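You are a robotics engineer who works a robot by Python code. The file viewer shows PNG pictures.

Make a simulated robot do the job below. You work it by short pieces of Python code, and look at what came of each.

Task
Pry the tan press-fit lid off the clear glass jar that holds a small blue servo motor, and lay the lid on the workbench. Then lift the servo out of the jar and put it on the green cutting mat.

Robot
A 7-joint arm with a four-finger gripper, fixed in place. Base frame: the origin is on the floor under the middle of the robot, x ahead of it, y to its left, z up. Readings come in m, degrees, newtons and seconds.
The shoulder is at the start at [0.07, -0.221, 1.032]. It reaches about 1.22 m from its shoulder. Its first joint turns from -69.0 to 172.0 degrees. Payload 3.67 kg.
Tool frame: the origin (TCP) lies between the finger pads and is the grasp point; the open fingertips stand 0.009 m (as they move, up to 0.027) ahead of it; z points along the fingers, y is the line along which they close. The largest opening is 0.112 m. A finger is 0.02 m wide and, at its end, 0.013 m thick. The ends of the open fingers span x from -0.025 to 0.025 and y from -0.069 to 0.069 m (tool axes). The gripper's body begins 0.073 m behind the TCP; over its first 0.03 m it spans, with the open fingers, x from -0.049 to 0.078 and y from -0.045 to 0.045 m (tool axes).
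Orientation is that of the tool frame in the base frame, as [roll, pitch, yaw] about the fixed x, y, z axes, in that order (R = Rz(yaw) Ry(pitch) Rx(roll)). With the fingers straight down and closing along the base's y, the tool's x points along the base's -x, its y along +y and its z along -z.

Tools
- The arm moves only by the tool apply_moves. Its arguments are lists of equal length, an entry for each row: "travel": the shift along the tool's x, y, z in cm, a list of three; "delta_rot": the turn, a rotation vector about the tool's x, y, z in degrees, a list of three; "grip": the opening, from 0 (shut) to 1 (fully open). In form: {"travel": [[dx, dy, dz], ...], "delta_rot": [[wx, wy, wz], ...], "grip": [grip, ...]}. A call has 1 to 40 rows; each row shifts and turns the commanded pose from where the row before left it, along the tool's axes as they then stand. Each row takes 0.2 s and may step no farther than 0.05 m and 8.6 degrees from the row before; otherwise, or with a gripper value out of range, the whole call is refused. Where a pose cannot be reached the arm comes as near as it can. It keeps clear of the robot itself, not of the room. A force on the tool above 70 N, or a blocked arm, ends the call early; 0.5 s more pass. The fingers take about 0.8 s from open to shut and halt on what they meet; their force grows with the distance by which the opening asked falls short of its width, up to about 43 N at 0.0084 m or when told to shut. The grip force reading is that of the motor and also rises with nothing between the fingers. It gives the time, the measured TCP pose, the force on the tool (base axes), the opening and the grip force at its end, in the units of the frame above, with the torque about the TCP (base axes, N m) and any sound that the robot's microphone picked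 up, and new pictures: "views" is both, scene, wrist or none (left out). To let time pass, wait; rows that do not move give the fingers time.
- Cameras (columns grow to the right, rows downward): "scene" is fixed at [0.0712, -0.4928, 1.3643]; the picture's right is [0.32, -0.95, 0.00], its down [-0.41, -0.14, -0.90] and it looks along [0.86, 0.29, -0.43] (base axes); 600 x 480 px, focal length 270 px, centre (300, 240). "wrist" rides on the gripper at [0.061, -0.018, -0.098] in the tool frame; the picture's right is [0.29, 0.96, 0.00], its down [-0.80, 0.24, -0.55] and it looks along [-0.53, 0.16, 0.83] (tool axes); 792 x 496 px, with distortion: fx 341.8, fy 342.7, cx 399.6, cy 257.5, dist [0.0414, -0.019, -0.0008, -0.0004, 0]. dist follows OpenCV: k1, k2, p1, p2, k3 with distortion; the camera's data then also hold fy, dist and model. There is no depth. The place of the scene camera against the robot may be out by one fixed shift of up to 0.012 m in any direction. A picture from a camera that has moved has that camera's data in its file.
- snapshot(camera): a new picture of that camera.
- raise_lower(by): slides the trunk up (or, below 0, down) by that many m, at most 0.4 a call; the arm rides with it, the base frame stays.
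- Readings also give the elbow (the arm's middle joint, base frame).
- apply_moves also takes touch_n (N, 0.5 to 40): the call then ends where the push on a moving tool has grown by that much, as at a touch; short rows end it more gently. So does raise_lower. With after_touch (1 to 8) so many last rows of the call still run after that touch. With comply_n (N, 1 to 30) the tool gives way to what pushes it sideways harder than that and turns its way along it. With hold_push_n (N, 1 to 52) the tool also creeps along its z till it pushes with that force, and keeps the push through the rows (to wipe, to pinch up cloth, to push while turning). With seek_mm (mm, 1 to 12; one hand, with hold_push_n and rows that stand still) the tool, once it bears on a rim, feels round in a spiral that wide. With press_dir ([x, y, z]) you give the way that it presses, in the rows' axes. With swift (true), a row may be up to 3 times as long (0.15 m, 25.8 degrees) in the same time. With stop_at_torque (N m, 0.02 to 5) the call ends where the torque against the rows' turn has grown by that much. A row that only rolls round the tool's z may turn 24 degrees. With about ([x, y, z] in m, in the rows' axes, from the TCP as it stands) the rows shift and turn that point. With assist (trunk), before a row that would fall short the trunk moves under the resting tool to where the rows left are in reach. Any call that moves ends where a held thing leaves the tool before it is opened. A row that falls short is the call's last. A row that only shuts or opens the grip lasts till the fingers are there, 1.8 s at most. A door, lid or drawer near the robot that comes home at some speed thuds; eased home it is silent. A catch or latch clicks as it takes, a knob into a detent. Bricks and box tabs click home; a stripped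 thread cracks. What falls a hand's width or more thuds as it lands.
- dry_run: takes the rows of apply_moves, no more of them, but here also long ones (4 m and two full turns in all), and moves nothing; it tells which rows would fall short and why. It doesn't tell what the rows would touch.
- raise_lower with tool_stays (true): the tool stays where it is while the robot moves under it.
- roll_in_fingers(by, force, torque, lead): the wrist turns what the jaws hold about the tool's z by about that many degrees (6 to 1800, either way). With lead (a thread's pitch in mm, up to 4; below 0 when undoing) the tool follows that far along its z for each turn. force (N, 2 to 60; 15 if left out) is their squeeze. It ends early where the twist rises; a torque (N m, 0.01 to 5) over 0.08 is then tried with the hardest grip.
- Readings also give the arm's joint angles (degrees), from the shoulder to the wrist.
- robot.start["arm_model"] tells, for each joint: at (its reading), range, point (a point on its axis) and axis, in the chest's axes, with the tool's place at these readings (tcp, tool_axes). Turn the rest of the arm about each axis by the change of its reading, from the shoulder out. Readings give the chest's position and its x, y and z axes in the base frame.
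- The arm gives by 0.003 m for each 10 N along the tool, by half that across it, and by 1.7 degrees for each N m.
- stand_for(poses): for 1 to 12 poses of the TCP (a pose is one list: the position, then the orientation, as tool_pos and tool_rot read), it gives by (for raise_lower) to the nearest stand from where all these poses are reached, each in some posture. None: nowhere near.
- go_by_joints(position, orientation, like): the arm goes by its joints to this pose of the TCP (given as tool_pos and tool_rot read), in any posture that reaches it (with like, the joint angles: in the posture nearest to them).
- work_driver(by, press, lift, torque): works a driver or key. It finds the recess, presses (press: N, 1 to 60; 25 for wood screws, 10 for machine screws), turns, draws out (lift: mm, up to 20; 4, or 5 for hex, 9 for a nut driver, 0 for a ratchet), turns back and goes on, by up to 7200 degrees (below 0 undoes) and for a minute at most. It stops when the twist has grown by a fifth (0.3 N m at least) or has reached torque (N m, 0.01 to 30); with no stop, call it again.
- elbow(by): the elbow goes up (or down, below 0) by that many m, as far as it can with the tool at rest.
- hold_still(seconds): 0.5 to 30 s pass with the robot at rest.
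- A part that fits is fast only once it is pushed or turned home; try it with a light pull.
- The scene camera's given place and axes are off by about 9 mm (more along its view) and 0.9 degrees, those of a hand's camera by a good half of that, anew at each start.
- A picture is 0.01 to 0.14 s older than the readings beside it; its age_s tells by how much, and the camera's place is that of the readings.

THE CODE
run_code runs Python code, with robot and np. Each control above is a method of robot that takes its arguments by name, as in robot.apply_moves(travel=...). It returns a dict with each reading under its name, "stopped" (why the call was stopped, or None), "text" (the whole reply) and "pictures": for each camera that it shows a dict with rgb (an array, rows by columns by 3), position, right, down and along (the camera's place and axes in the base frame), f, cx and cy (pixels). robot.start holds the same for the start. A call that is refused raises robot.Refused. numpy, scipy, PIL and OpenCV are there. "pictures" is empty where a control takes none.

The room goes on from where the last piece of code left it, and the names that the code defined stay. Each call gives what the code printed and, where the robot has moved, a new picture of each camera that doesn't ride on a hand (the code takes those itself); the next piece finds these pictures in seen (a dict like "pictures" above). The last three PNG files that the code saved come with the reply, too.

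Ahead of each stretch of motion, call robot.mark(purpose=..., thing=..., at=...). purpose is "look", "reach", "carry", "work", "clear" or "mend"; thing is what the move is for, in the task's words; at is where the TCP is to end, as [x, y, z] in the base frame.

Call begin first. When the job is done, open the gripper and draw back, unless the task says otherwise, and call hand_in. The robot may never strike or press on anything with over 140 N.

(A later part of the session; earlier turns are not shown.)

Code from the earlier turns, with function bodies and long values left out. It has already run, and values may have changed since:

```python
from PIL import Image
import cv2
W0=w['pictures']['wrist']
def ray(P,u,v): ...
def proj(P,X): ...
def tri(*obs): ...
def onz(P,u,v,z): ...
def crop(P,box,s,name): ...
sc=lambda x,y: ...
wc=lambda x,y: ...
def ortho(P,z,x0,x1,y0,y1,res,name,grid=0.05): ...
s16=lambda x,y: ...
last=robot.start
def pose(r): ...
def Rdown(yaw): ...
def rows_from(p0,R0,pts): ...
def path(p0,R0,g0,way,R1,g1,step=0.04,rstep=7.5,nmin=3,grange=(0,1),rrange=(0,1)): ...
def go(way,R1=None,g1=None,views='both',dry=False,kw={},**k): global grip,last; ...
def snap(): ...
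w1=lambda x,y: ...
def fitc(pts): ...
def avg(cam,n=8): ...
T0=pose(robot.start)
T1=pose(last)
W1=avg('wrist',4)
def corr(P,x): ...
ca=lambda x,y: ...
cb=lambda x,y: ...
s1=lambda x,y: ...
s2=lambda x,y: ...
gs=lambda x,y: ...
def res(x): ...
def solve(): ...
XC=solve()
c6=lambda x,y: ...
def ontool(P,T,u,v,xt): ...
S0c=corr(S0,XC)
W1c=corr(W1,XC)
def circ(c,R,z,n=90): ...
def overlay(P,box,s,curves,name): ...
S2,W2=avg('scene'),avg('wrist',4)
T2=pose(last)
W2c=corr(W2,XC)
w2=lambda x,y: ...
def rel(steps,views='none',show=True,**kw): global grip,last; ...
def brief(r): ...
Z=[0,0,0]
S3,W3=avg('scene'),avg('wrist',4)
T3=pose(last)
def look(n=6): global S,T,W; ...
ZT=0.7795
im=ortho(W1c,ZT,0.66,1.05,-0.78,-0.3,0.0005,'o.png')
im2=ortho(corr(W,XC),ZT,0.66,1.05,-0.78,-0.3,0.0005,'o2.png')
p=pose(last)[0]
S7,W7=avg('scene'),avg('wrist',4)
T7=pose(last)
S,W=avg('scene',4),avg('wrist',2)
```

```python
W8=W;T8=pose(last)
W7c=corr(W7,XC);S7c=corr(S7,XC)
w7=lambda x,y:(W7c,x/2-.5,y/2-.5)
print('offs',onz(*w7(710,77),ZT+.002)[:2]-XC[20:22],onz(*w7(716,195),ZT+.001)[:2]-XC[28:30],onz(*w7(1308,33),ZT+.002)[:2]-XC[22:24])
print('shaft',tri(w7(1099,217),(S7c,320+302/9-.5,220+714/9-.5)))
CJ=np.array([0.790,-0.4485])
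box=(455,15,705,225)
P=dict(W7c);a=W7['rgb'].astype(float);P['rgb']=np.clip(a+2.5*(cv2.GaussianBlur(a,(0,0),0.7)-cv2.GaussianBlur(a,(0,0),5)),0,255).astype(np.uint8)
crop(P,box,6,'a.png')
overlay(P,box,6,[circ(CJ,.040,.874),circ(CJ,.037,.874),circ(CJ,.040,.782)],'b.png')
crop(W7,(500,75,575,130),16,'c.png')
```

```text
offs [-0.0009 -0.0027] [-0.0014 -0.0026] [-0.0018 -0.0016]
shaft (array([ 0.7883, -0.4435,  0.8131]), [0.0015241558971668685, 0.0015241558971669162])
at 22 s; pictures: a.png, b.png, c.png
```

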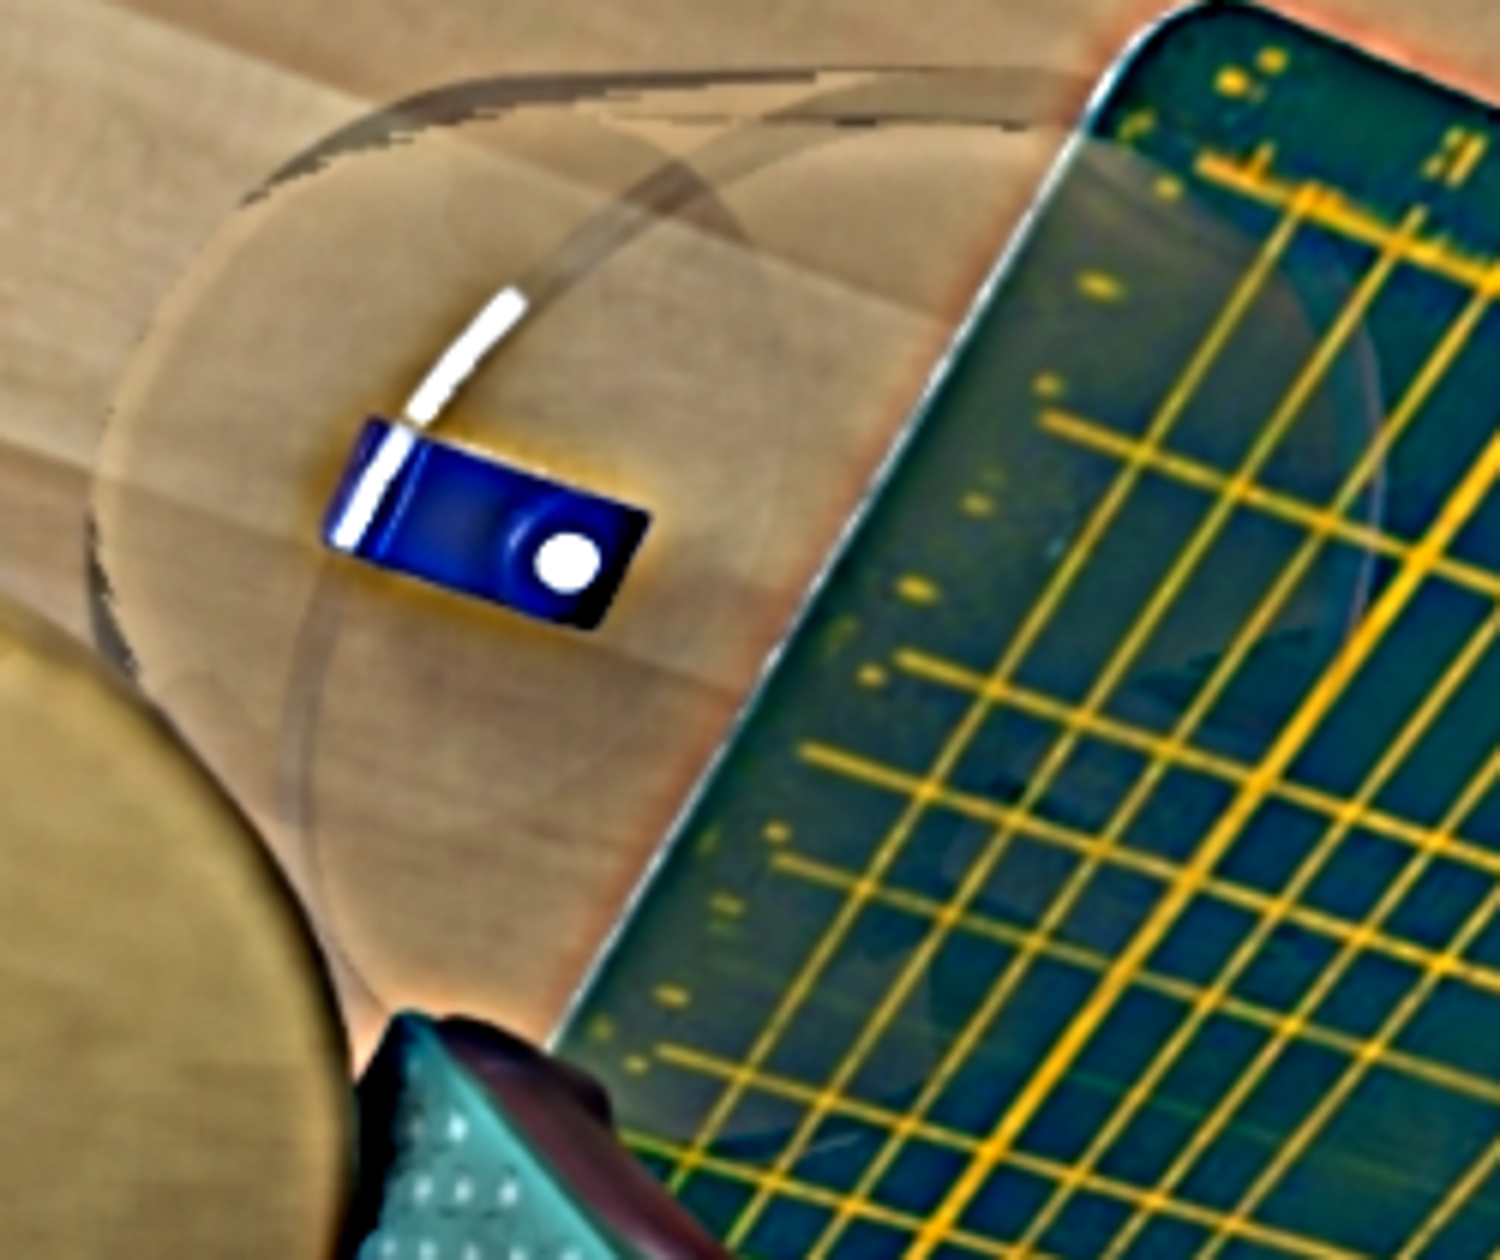

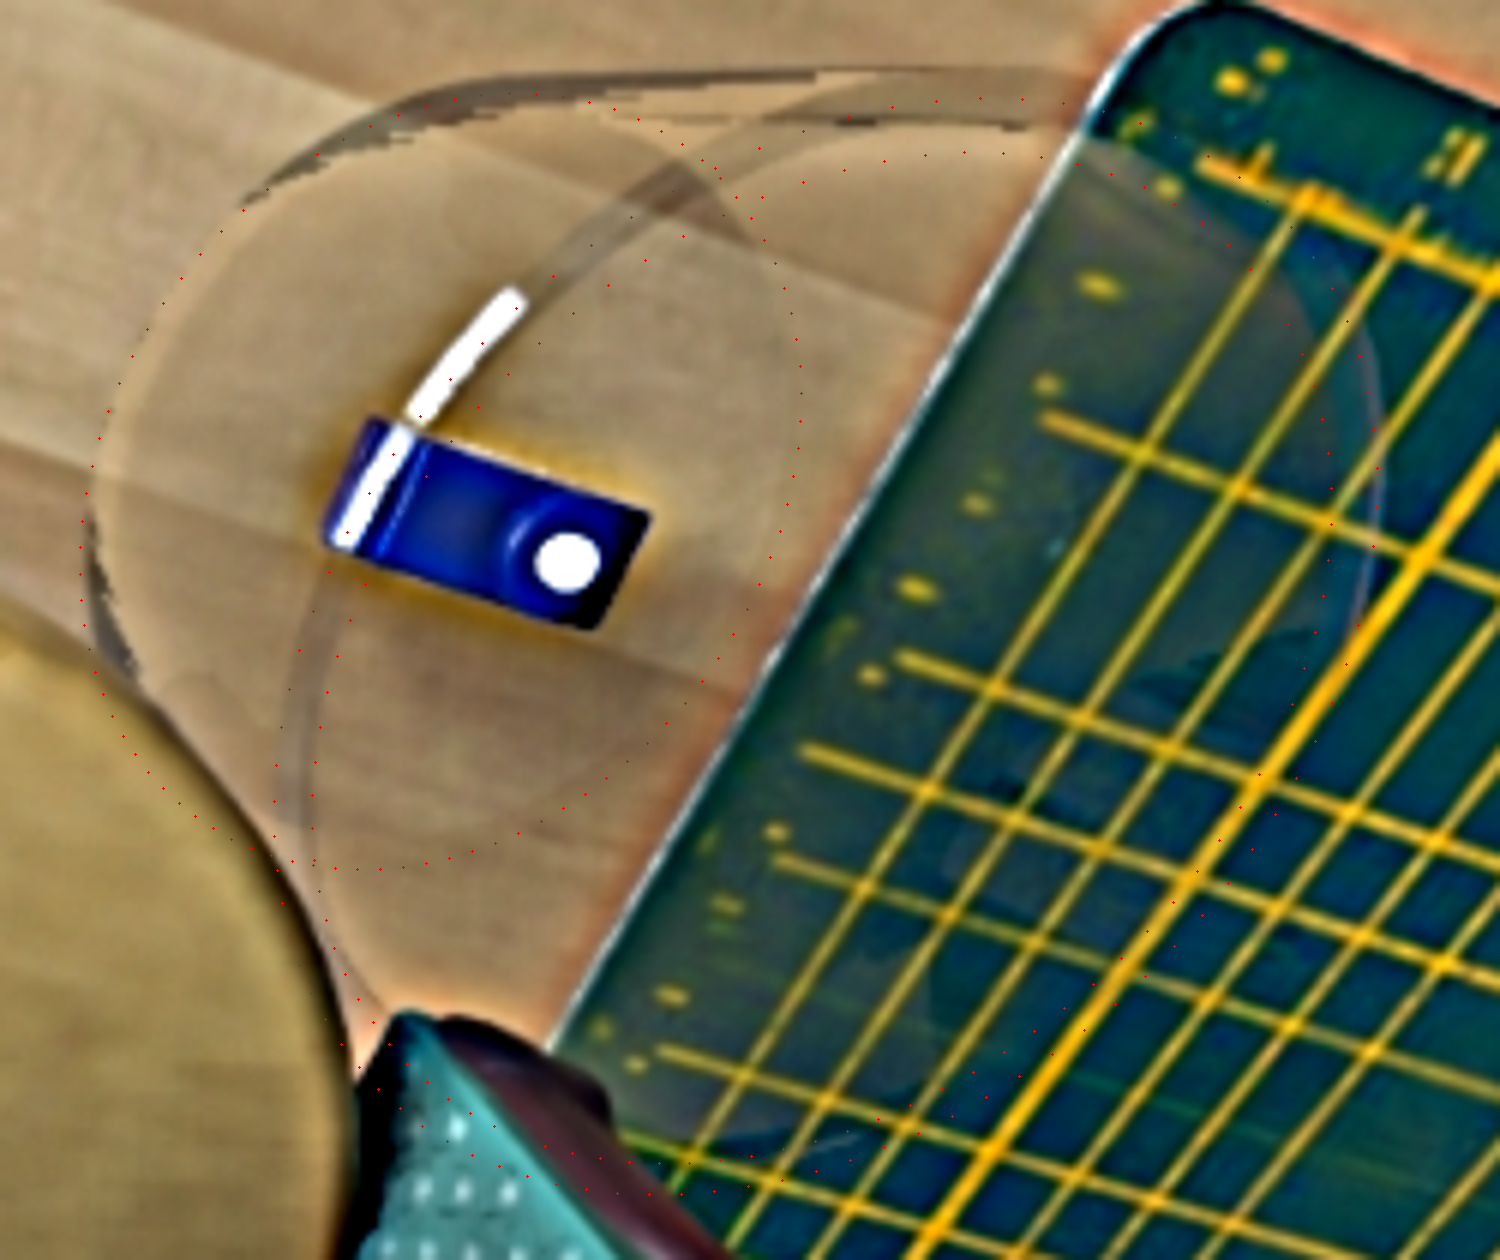

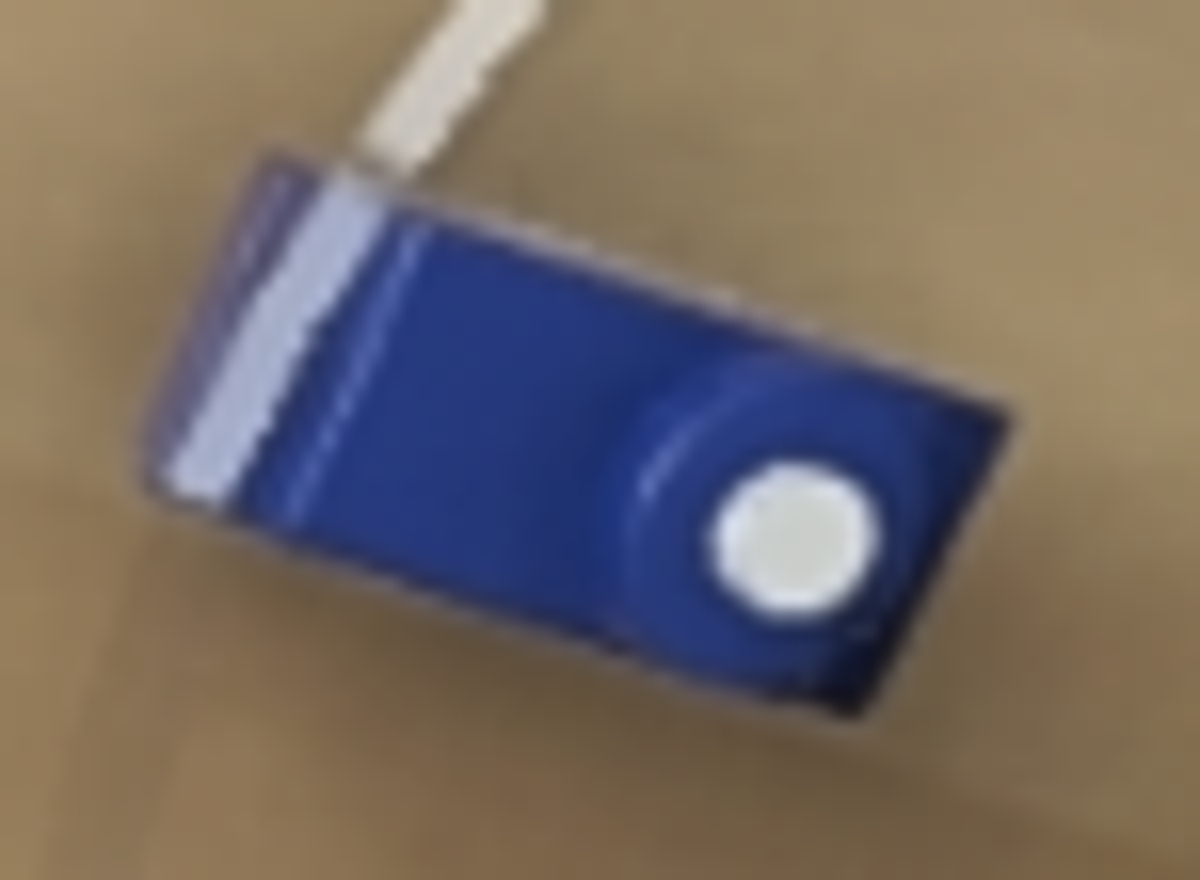

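```python
def toolplane(P,T,xt,name,y0=-0.09,y1=0.09,z0=-0.095,z1=0.035,res=0.000125):
    ys=np.arange(y0,y1,res);zs=np.arange(z0,z1,res);ZZ,YY=np.meshgrid(zs,ys,indexing='ij')
    X=T[0]+T[1].apply(np.stack([np.full(YY.size,xt),YY.ravel(),ZZ.ravel()],1))
    uv=proj(P,X).reshape(*YY.shape,2).astype(np.float32)
    im=cv2.remap(P['rgb'],uv[...,0],uv[...,1],cv2.INTER_CUBIC);im=(255*(im/255.)**0.65).astype(np.uint8).copy()
    for y in np.arange(np.ceil(y0*100),y1*100)/100:
        c=int(round((y-y0)/res));cv2.putText(im,'%d'%round(y*1000),(c-10,12),0,.45,(255,255,0))
        for z in np.arange(np.ceil(z0*100),z1*100)/100:
            r=int(round((z-z0)/res));cv2.drawMarker(im,(c,r),(255,0,255),0,8);cv2.putText(im,'%d'%round(z*1000),(0,r),0,.45,(255,255,0))
    Image.fromarray(im).save(name)
toolplane(corr(W8,XC),T8,0.025,'a.png')
toolplane(S0c,T0,0.025,'b.png')
toolplane(W2c,T2,0.025,'c.png')
```

```text
at 22 s; pictures: a.png, b.png, c.png
```

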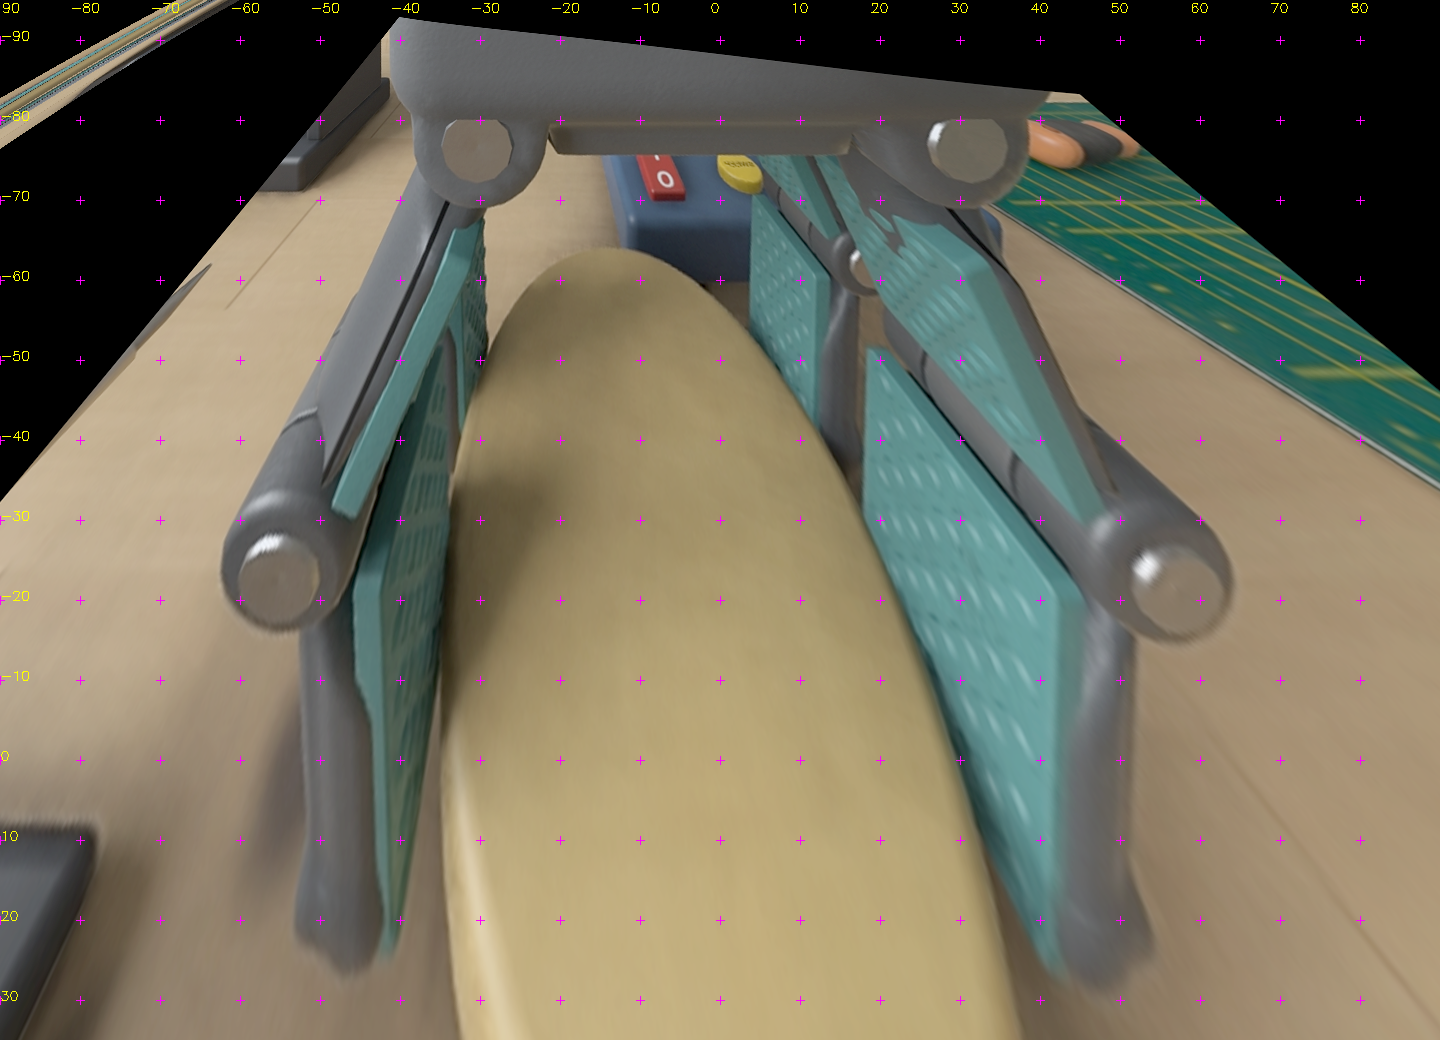

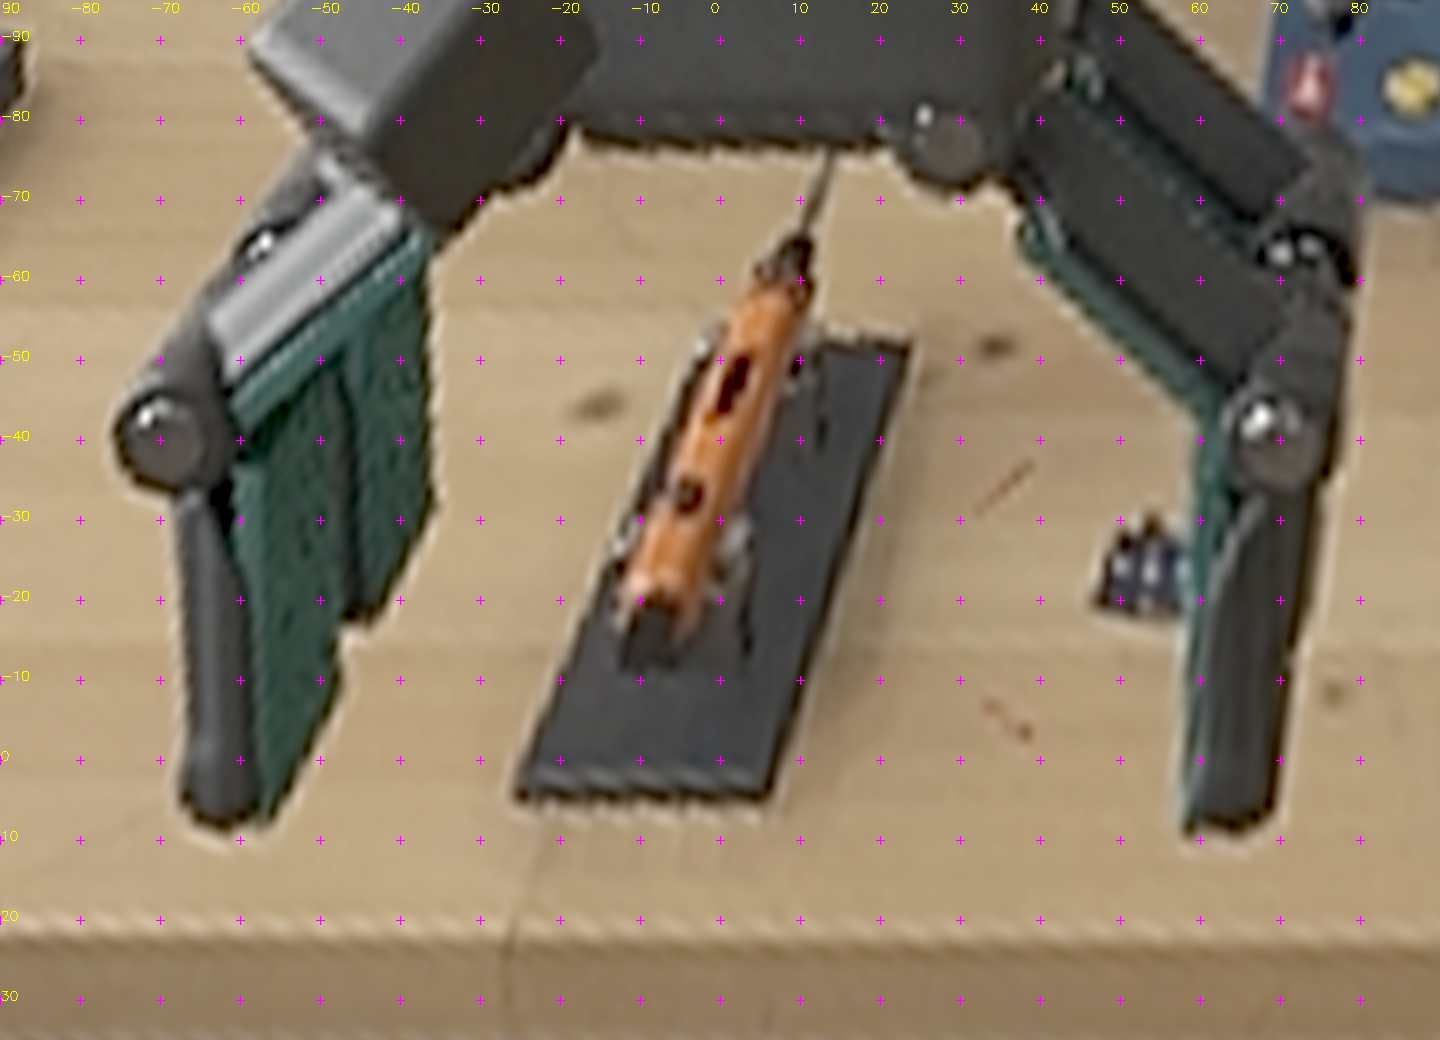

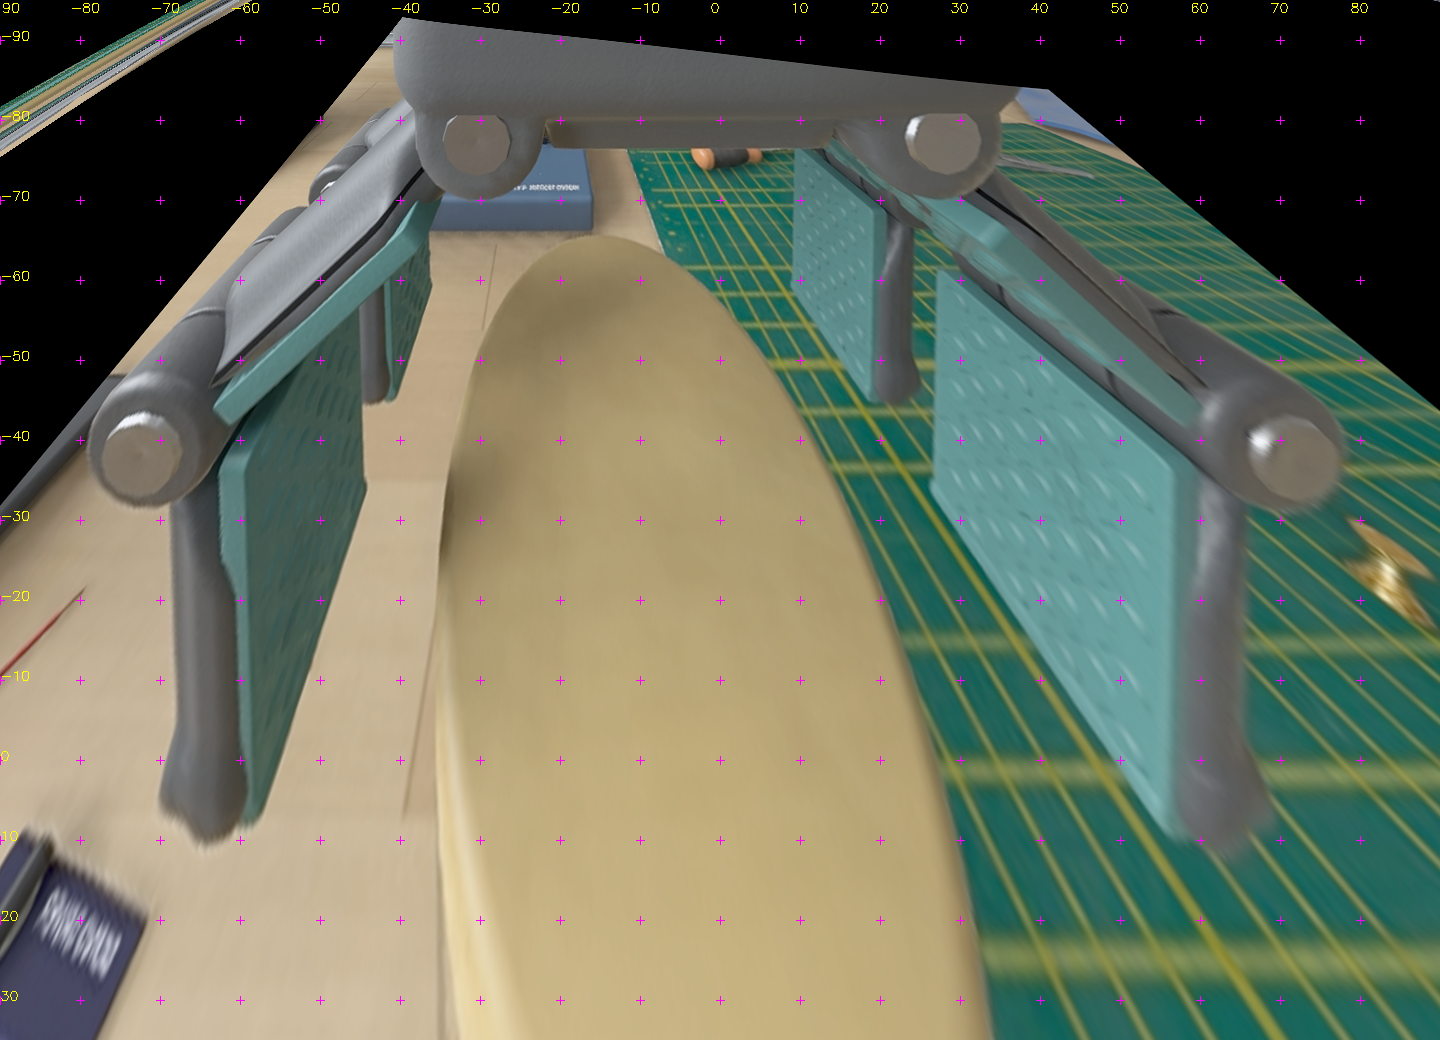

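```python
c16=lambda x,y:(500+x/16-.5,75+y/16-.5)
E=np.array([onz(W7c,*c16(*p),0.801) for p in [(272,150),(1020,410),(862,718),(140,480)]]);print(E,E.mean(0))
for a,b in((0,1),(3,2),(0,3),(1,2)):
    d=E[b]-E[a];print(np.linalg.norm(d),np.degrees(np.arctan2(d[1],d[0])))
b6=lambda x,y:(455+x/6-.5,15+y/6-.5)
rimin=[b6(*p) for p in [(950,125),(800,155),(700,205),(560,295),(335,590),(315,800),(1130,160),(1270,260),(1335,420)]]
rimout=[b6(*p) for p in [(1000,66),(820,85),(680,155),(500,292),(300,620),(277,780),(1385,460),(1360,630),(1360,330)]]
for z in (0.87,0.874,0.878):print(z,fitc([onz(W7c,u,v,z) for u,v in rimin]),fitc([onz(W7c,u,v,z) for u,v in rimout]))
go([[0.878,-0.595,0.90],[0.85,-0.55,0.93],[0.79,-0.448,0.93],[0.79,-0.448,0.83]],Rdown(90),dry=True)
```

```text
[[ 0.7822 -0.4665  0.801 ]
 [ 0.7818 -0.4337  0.801 ]
 [ 0.7937 -0.4334  0.801 ]
 [ 0.7942 -0.4658  0.801 ]] [ 0.788  -0.4498  0.801 ]
0.03277597468593667 90.68922161581003
0.03238388087312962 90.95731063208649
0.012034630960191917 3.130966701546185
0.011872788560541669 1.2696322804877054
0.87 (array([ 0.7892, -0.4471]), np.float64(0.038112097193667864), np.float64(0.00044277400996539467)) (array([ 0.7885, -0.4471]), np.float64(0.04094190531191533), np.float64(0.0002652165263187891))
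0.874 (array([ 0.7889, -0.4494]), np.float64(0.037213138638951385), np.float64(0.00043233020043059825)) (array([ 0.7882, -0.4494]), np.float64(0.03997619944064247), np.float64(0.0002589608048355346))
0.878 (array([ 0.7886, -0.4517]), np.float64(0.03631418008424356), np.float64(0.00042188639089580857)) (array([ 0.7879, -0.4517]), np.float64(0.0390104935693738), np.float64(0.0002527050833523218))
18 every row is in reach
at 22 s; pictures: scene
```

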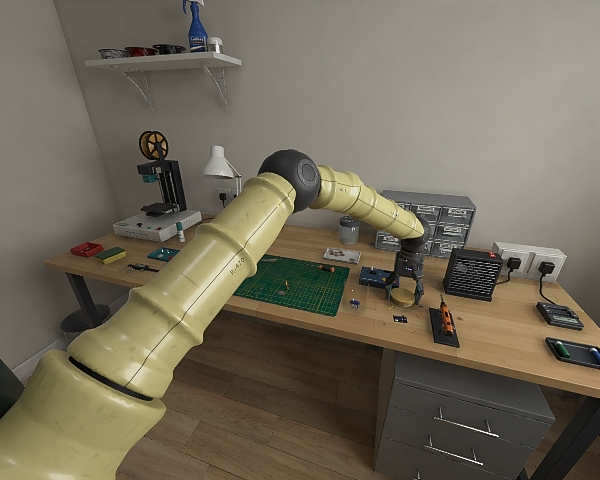

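```python
robot.mark(purpose='clear',thing='tan press-fit lid',at=[0.878,-0.595,0.84])
rel([(Z,Z,0.82),([0,0,0.008],Z,0.82),([0,0,0.02],Z,0.82)])
robot.mark(purpose='reach',thing='small blue servo motor',at=[0.7895,-0.448,0.827])
r=go([[0.865,-0.57,0.93],[0.7895,-0.448,0.93],[0.7895,-0.448,0.912]],Rdown(91),0.145,step=0.035,rstep=8.3,grange=(0.1,0.8),views='wrist')
S9,W9=avg('scene'),avg('wrist',6);T9=pose(last)
crop(W9,(0,0,792,496),2,'w.png');crop(S9,(320,220,440,330),8,'s.png')
toolplane(corr(W9,XC),T9,0.025,'a.png',y0=-0.06,y1=0.06)
```

```text
time_s: 23.4 | tool_pos: [0.8759, -0.5932, 0.8418] | tool_rot: [179.7, -0.2, -179.8] | ft_force: [0.0, 0.3, 0.1] | wrist_torque: [0.0, 0.01, 0.03] | width: 0.0921 | gripper_force: 0.1
time_s: 27.7
tool_pos: [0.7913, -0.4491, 0.9088]
tool_rot: [-180.0, -0.3, -89.2]
ft_force: [-0.5, 0.1, -0.1]
wrist_torque: [-0.01, 0.02, 0.03]
width: 0.0166
gripper_force: 0.0
joint angles: [140.5, 7.7, -17.1, 89.7, 6.2, -50.4, -112.7]
elbow: [0.4243, -0.3003, 1.4079]
joints allow a turn about the tool's z of: [240.0, -100.0]
trunk travel left (down, up): [-0.481, 0.359]
chest position: [0.0011, 0.0001, 1.0338]
chest axes: [[1.0, 0.0, -0.0004], [0.0, 1.0, 0.0006], [0.0004, -0.0006, 1.0]]
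at 28 s; pictures: scene, w.png, s.png, a.png
```

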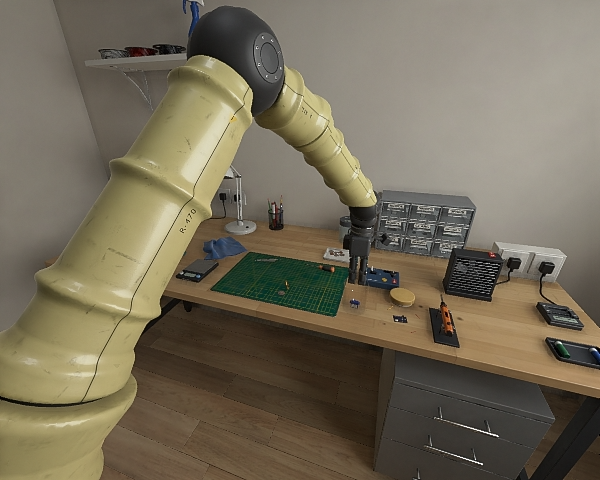

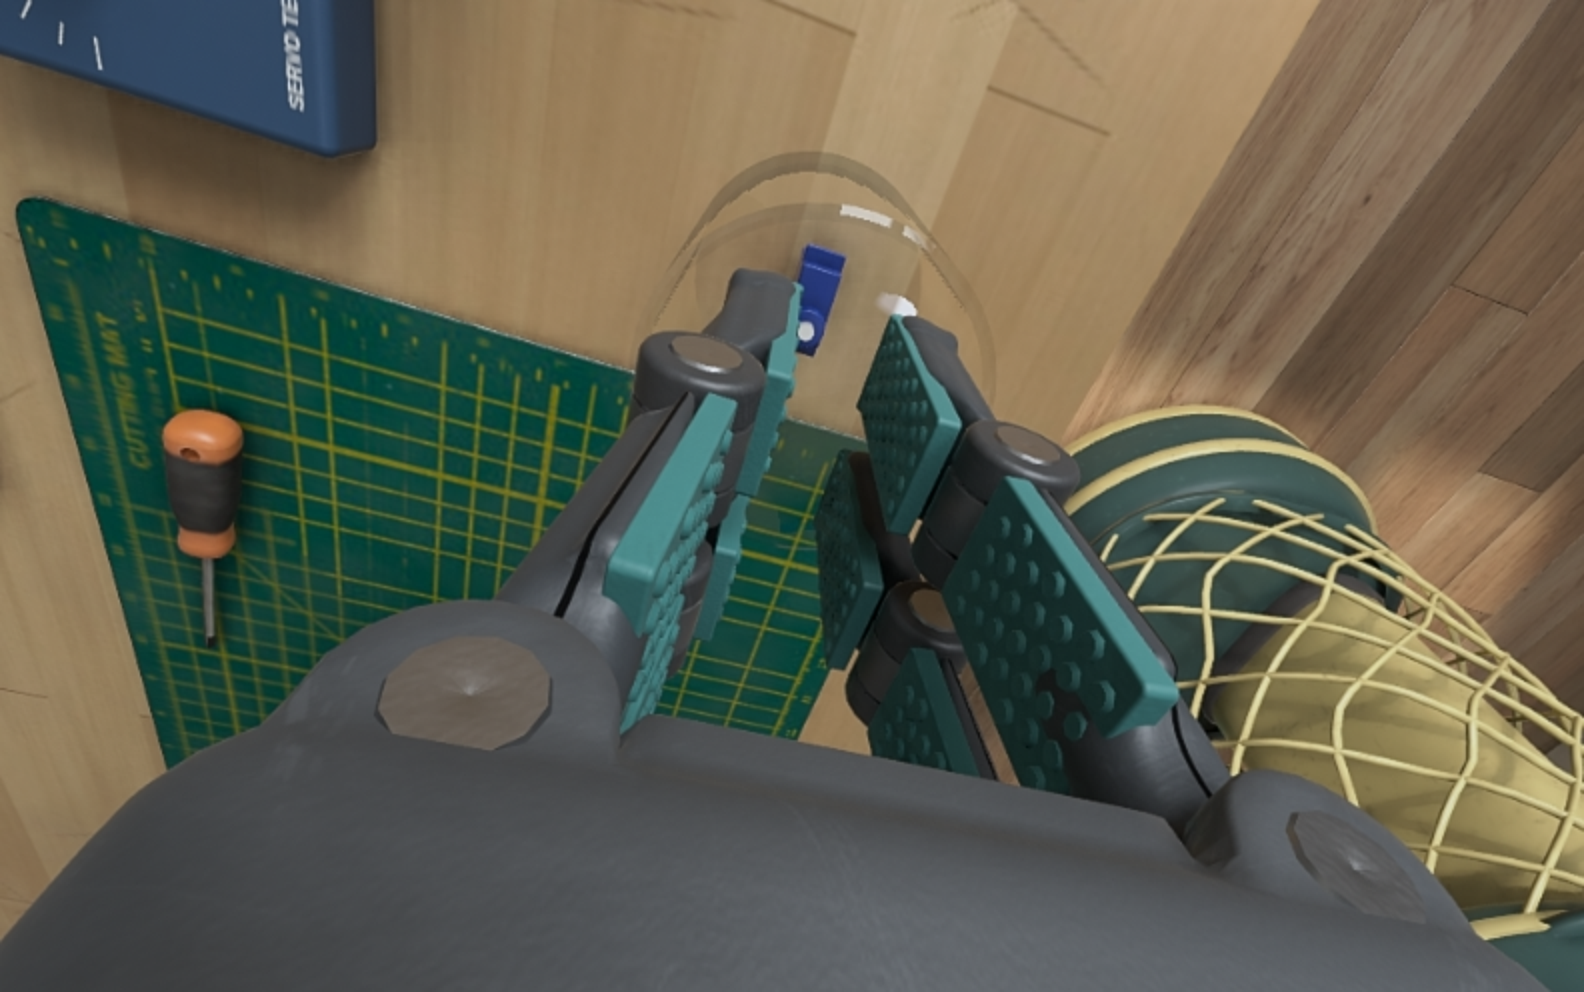

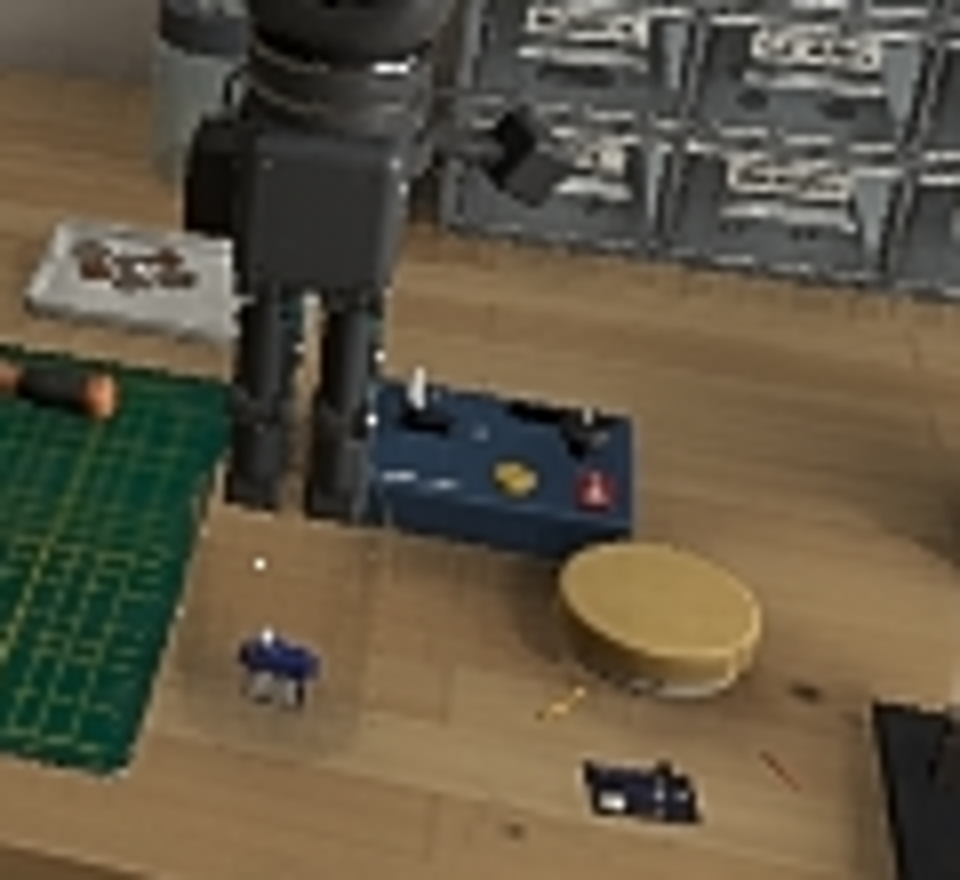

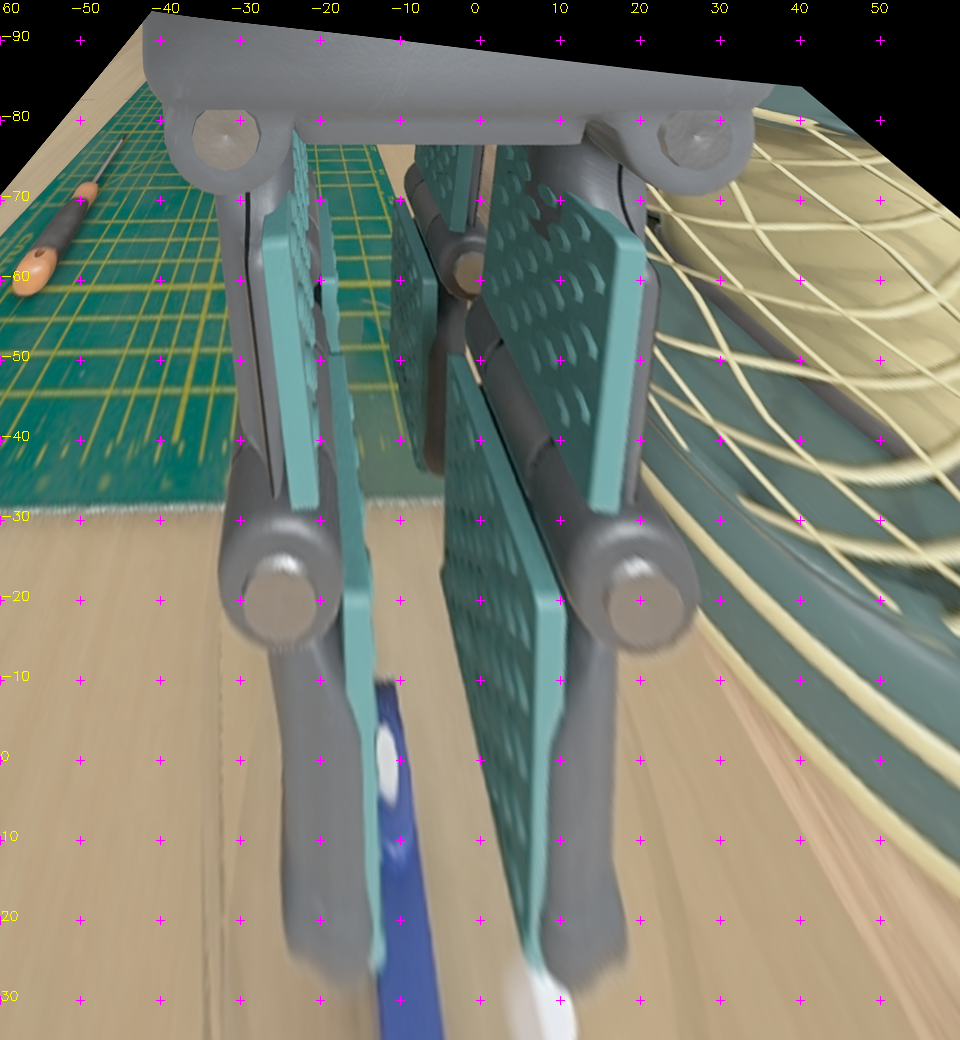

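```python
q=robot.snapshot(camera='wrist');print(q['text'][:200]);Pq=q['pictures']['wrist']
def camtool(P,T):
    Q=dict(P);Ri=T[1].inv();Q['position']=Ri.apply(P['position']-T[0])
    for k in('right','down','along'):Q[k]=Ri.apply(P[k])
    return Q
for P,Tt in ((W0,T0),(W1,T1),(W2,T2),(W3,T3),(W7,T7),(W8,T8),(W9,T9))+(((Pq,pose(q)),) if 'tool_pos' in q else ()):
    Q=camtool(P,Tt);print(Q['position'],Q['along'],Q['right'])
CT=camtool(W1c,T1);print(CT['position'])
P=dict(W9);a=W9['rgb'].astype(float);P['rgb']=np.clip(a+1.5*(cv2.GaussianBlur(a,(0,0),0.7)-cv2.GaussianBlur(a,(0,0),5)),0,255).astype(np.uint8)
crop(P,(305,65,515,305),5,'a.png');crop(W9,(380,110,470,215),10,'b.png')
```

```text
taken
[ 0.0588 -0.0177 -0.0983] [-0.5292  0.1604  0.8332] [ 0.2879  0.9576 -0.0016]
[ 0.0595 -0.0163 -0.098 ] [-0.5296  0.1605  0.8329] [ 0.2883  0.9575 -0.0013]
[ 0.0594 -0.0175 -0.0989] [-0.5287  0.1604  0.8335] [ 0.2869  0.958  -0.0024]
[ 0.0602 -0.0167 -0.0986] [-0.5298  0.1601  0.8328] [ 0.2881  0.9576 -0.0008]
[ 0.0601 -0.0165 -0.098 ] [-0.5317  0.16    0.8316] [0.2908 0.9568 0.0018]
[ 0.0611 -0.0171 -0.0992] [-0.5326  0.1614  0.8309] [ 0.2895  0.9571 -0.0002]
[ 0.0596 -0.0188 -0.0996] [-0.5294  0.1574  0.8336] [0.2879 0.9576 0.002 ]
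[ 0.0579 -0.0206 -0.1028]
at 28 s; pictures: a.png, b.png
```

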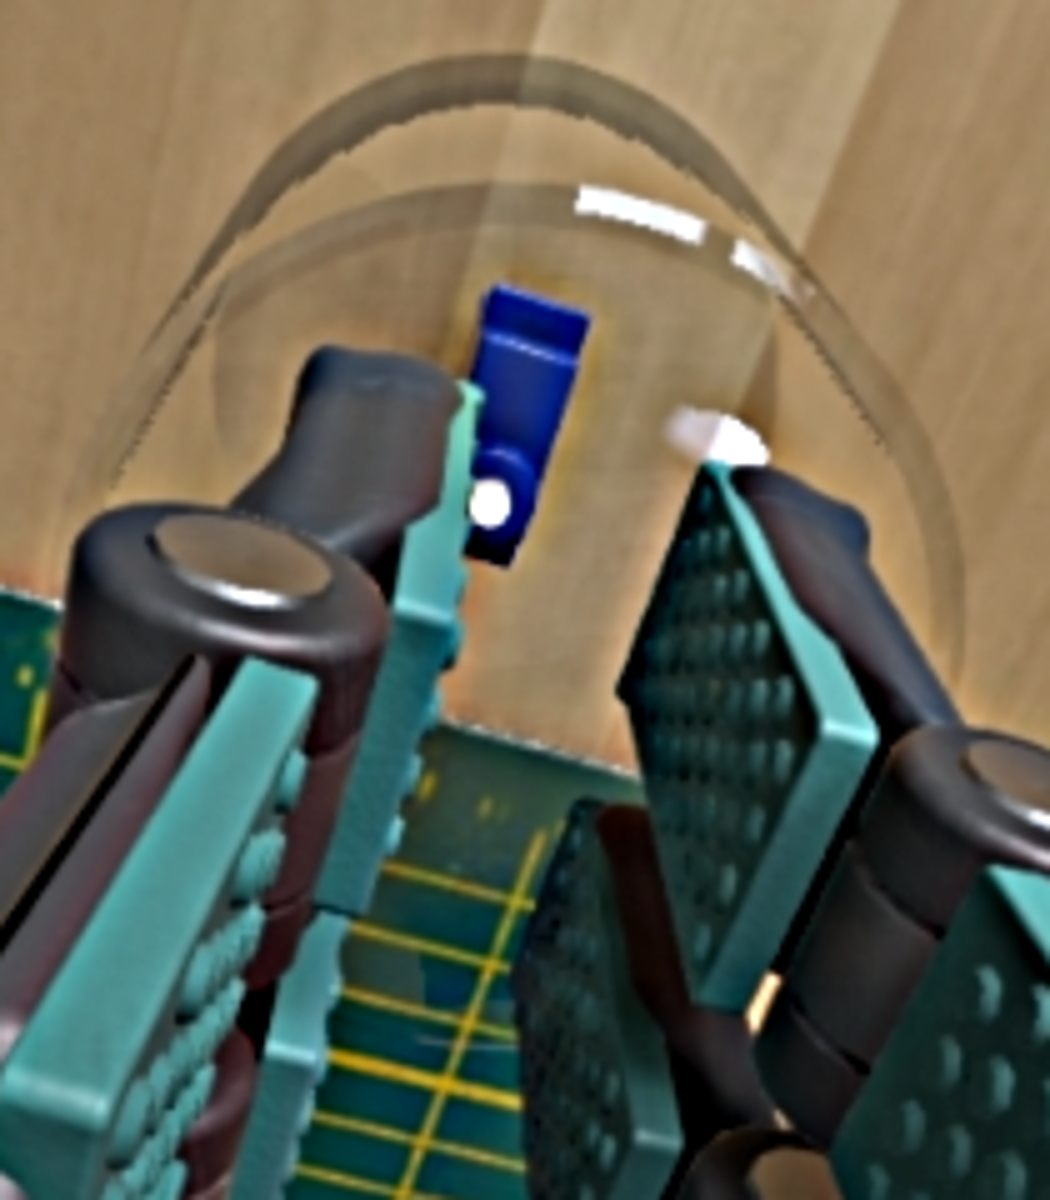

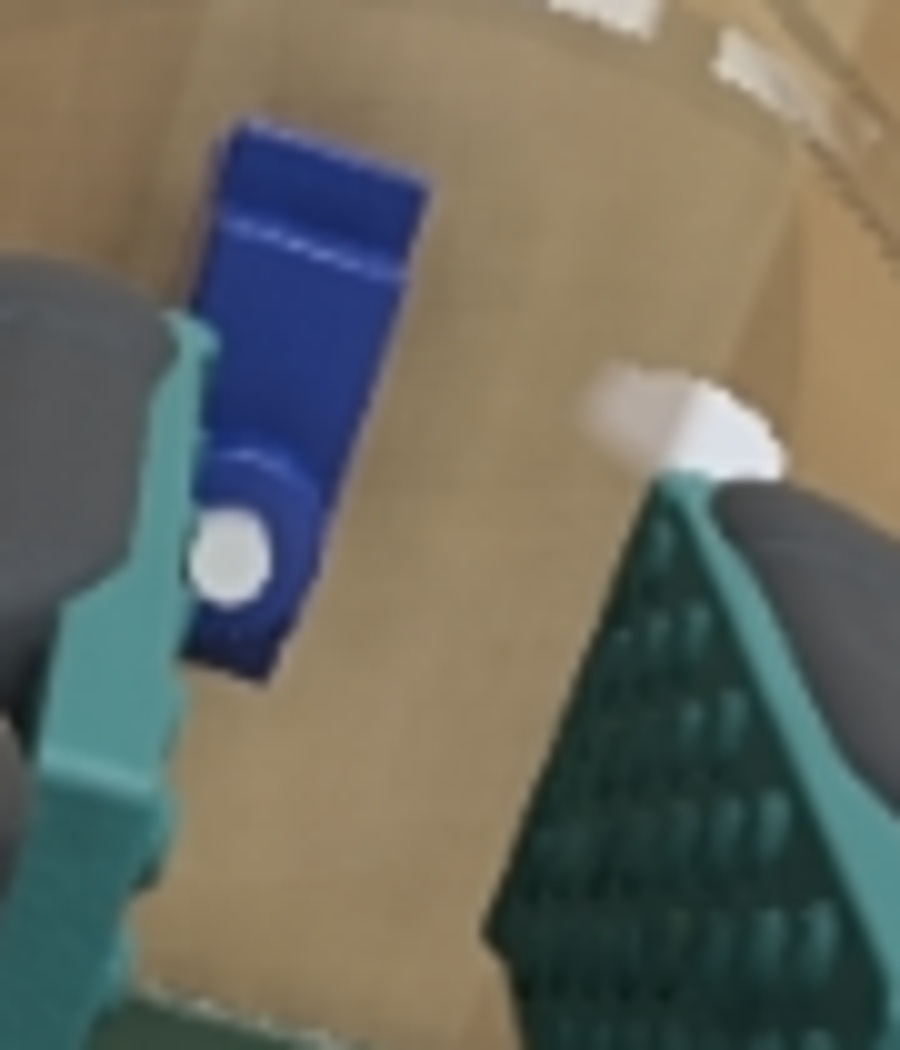

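```python
def ont(u,v,z):
    o,d=ray(CT,u,v);return o+d*(z-o[2])/d[2]
a5=lambda x,y:(305+x/5-.5,65+y/5-.5);b10=lambda x,y:(380+x/10-.5,110+y/10-.5)
print('tips',ont(*b10(218,335),0.026),ont(*b10(655,478),0.026),ont(*b10(480,935),0.026),ont(*a5(577,800),0.026),ont(*a5(510,975),0.026))
rin=[a5(*p) for p in [(300,275),(400,235),(500,220),(580,220),(700,250),(790,305),(885,445),(922,560),(923,650),(440,1042),(490,1046)]]
rout=[a5(*p) for p in [(270,240),(380,196),(500,181),(580,183),(705,213),(810,278),(930,450),(964,570),(960,680),(68,500)]]
for z in (0.034,0.036,0.038):print(z,fitc([ont(u,v,z) for u,v in rin]),fitc([ont(u,v,z) for u,v in rout]))
ft=[a5(*p) for p in [(250,195),(300,130),(400,72),(500,53),(600,68),(690,125),(740,185)]]
print('foot',fitc([ont(u,v,0.128) for u,v in ft]))
for z in (0.107,0.109,0.111):
    E=np.array([ont(*b10(*p),z) for p in [(240,115),(432,180),(272,688)]]);print(E,(E[0]+E[2])/2,np.degrees(np.arctan2(*(E[1]-E[2])[[1,0]])))
print('shaft',ont(*b10(230,560),0.097),'body edge',ont(*b10(222,220),0.105),ont(*b10(408,275),0.105))
```

```text
tips [ 0.025 -0.009  0.026] [0.0248 0.0083 0.026 ] [0.0053 0.0084 0.026 ] [-0.0049  0.0086  0.026 ] [-0.0236  0.0086  0.026 ]
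0.034 (array([-0.0009,  0.    ]), np.float64(0.03772286081339136), np.float64(0.0006089503434815254)) (array([0.001 , 0.0007]), np.float64(0.03887447627335228), np.float64(0.000191002660505433))
0.036 (array([-0.0018,  0.0003]), np.float64(0.03827448702178762), np.float64(0.0006178551020770652)) (array([0.0001, 0.001 ]), np.float64(0.0394429427016049), np.float64(0.00019379571678844828))
0.038 (array([-0.0026,  0.0006]), np.float64(0.03882611323018388), np.float64(0.0006267598606726019)) (array([-0.0007,  0.0013]), np.float64(0.04001140912985753), np.float64(0.00019658877307146563))
foot (array([0.0002, 0.0016]), np.float64(0.03838491477090844), np.float64(0.0001508184078964781))
[[ 0.0164 -0.0042  0.107 ]
 [ 0.0163  0.0077  0.107 ]
 [-0.0157  0.0081  0.107 ]] [0.0004 0.002  0.107 ] -0.8172935037959657
[[ 0.016  -0.004   0.109 ]
 [ 0.0159  0.0079  0.109 ]
 [-0.0164  0.0084  0.109 ]] [-0.0002  0.0022  0.109 ] -0.8172935037959665
[[ 0.0156 -0.0038  0.111 ]
 [ 0.0155  0.0082  0.111 ]
 [-0.0171  0.0087  0.111 ]] [-0.0007  0.0024  0.111 ] -0.8172935037959677
shaft [-0.0054  0.002   0.097 ] body edge [ 0.011  -0.0036  0.105 ] [0.0113 0.0078 0.105 ]
at 28 s; pictures: none, as the robot has not moved
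```

```python
g=0.145
robot.mark(purpose='reach',thing='small blue servo motor',at=[0.7895,-0.449,0.826])
rel([([-0.001,0,-0.003],Z,g),([-0.0007,0,-0.005],Z,g)]+[([0,0,-0.005],Z,g)]*7+[([0,0,-0.003],Z,g)],touch_n=2.5)
def look2():
    global S,W,T
    S,W=avg('scene',6),avg('wrist',5);T=pose(last)
    P=dict(W);a=W['rgb'].astype(float);P['rgb']=np.clip(a+1.0*(cv2.GaussianBlur(a,(0,0),0.7)-cv2.GaussianBlur(a,(0,0),5)),0,255).astype(np.uint8)
    crop(P,(220,50,620,400),3,'a.png');crop(W,(370,110,470,230),10,'b.png');crop(S,(320,220,420,330),9,'s.png')
look2()
```

```text
time_s: 30.2 | tool_pos: [0.79, -0.4485, 0.8648] | tool_rot: [-180.0, -0.3, -89.2] | ft_force: [0.0, -0.5, 0.9] | wrist_torque: [0.01, 0.0, 0.0] | width: 0.0166 | gripper_force: 0.0
at 30 s; pictures: scene, a.png, b.png, s.png
```

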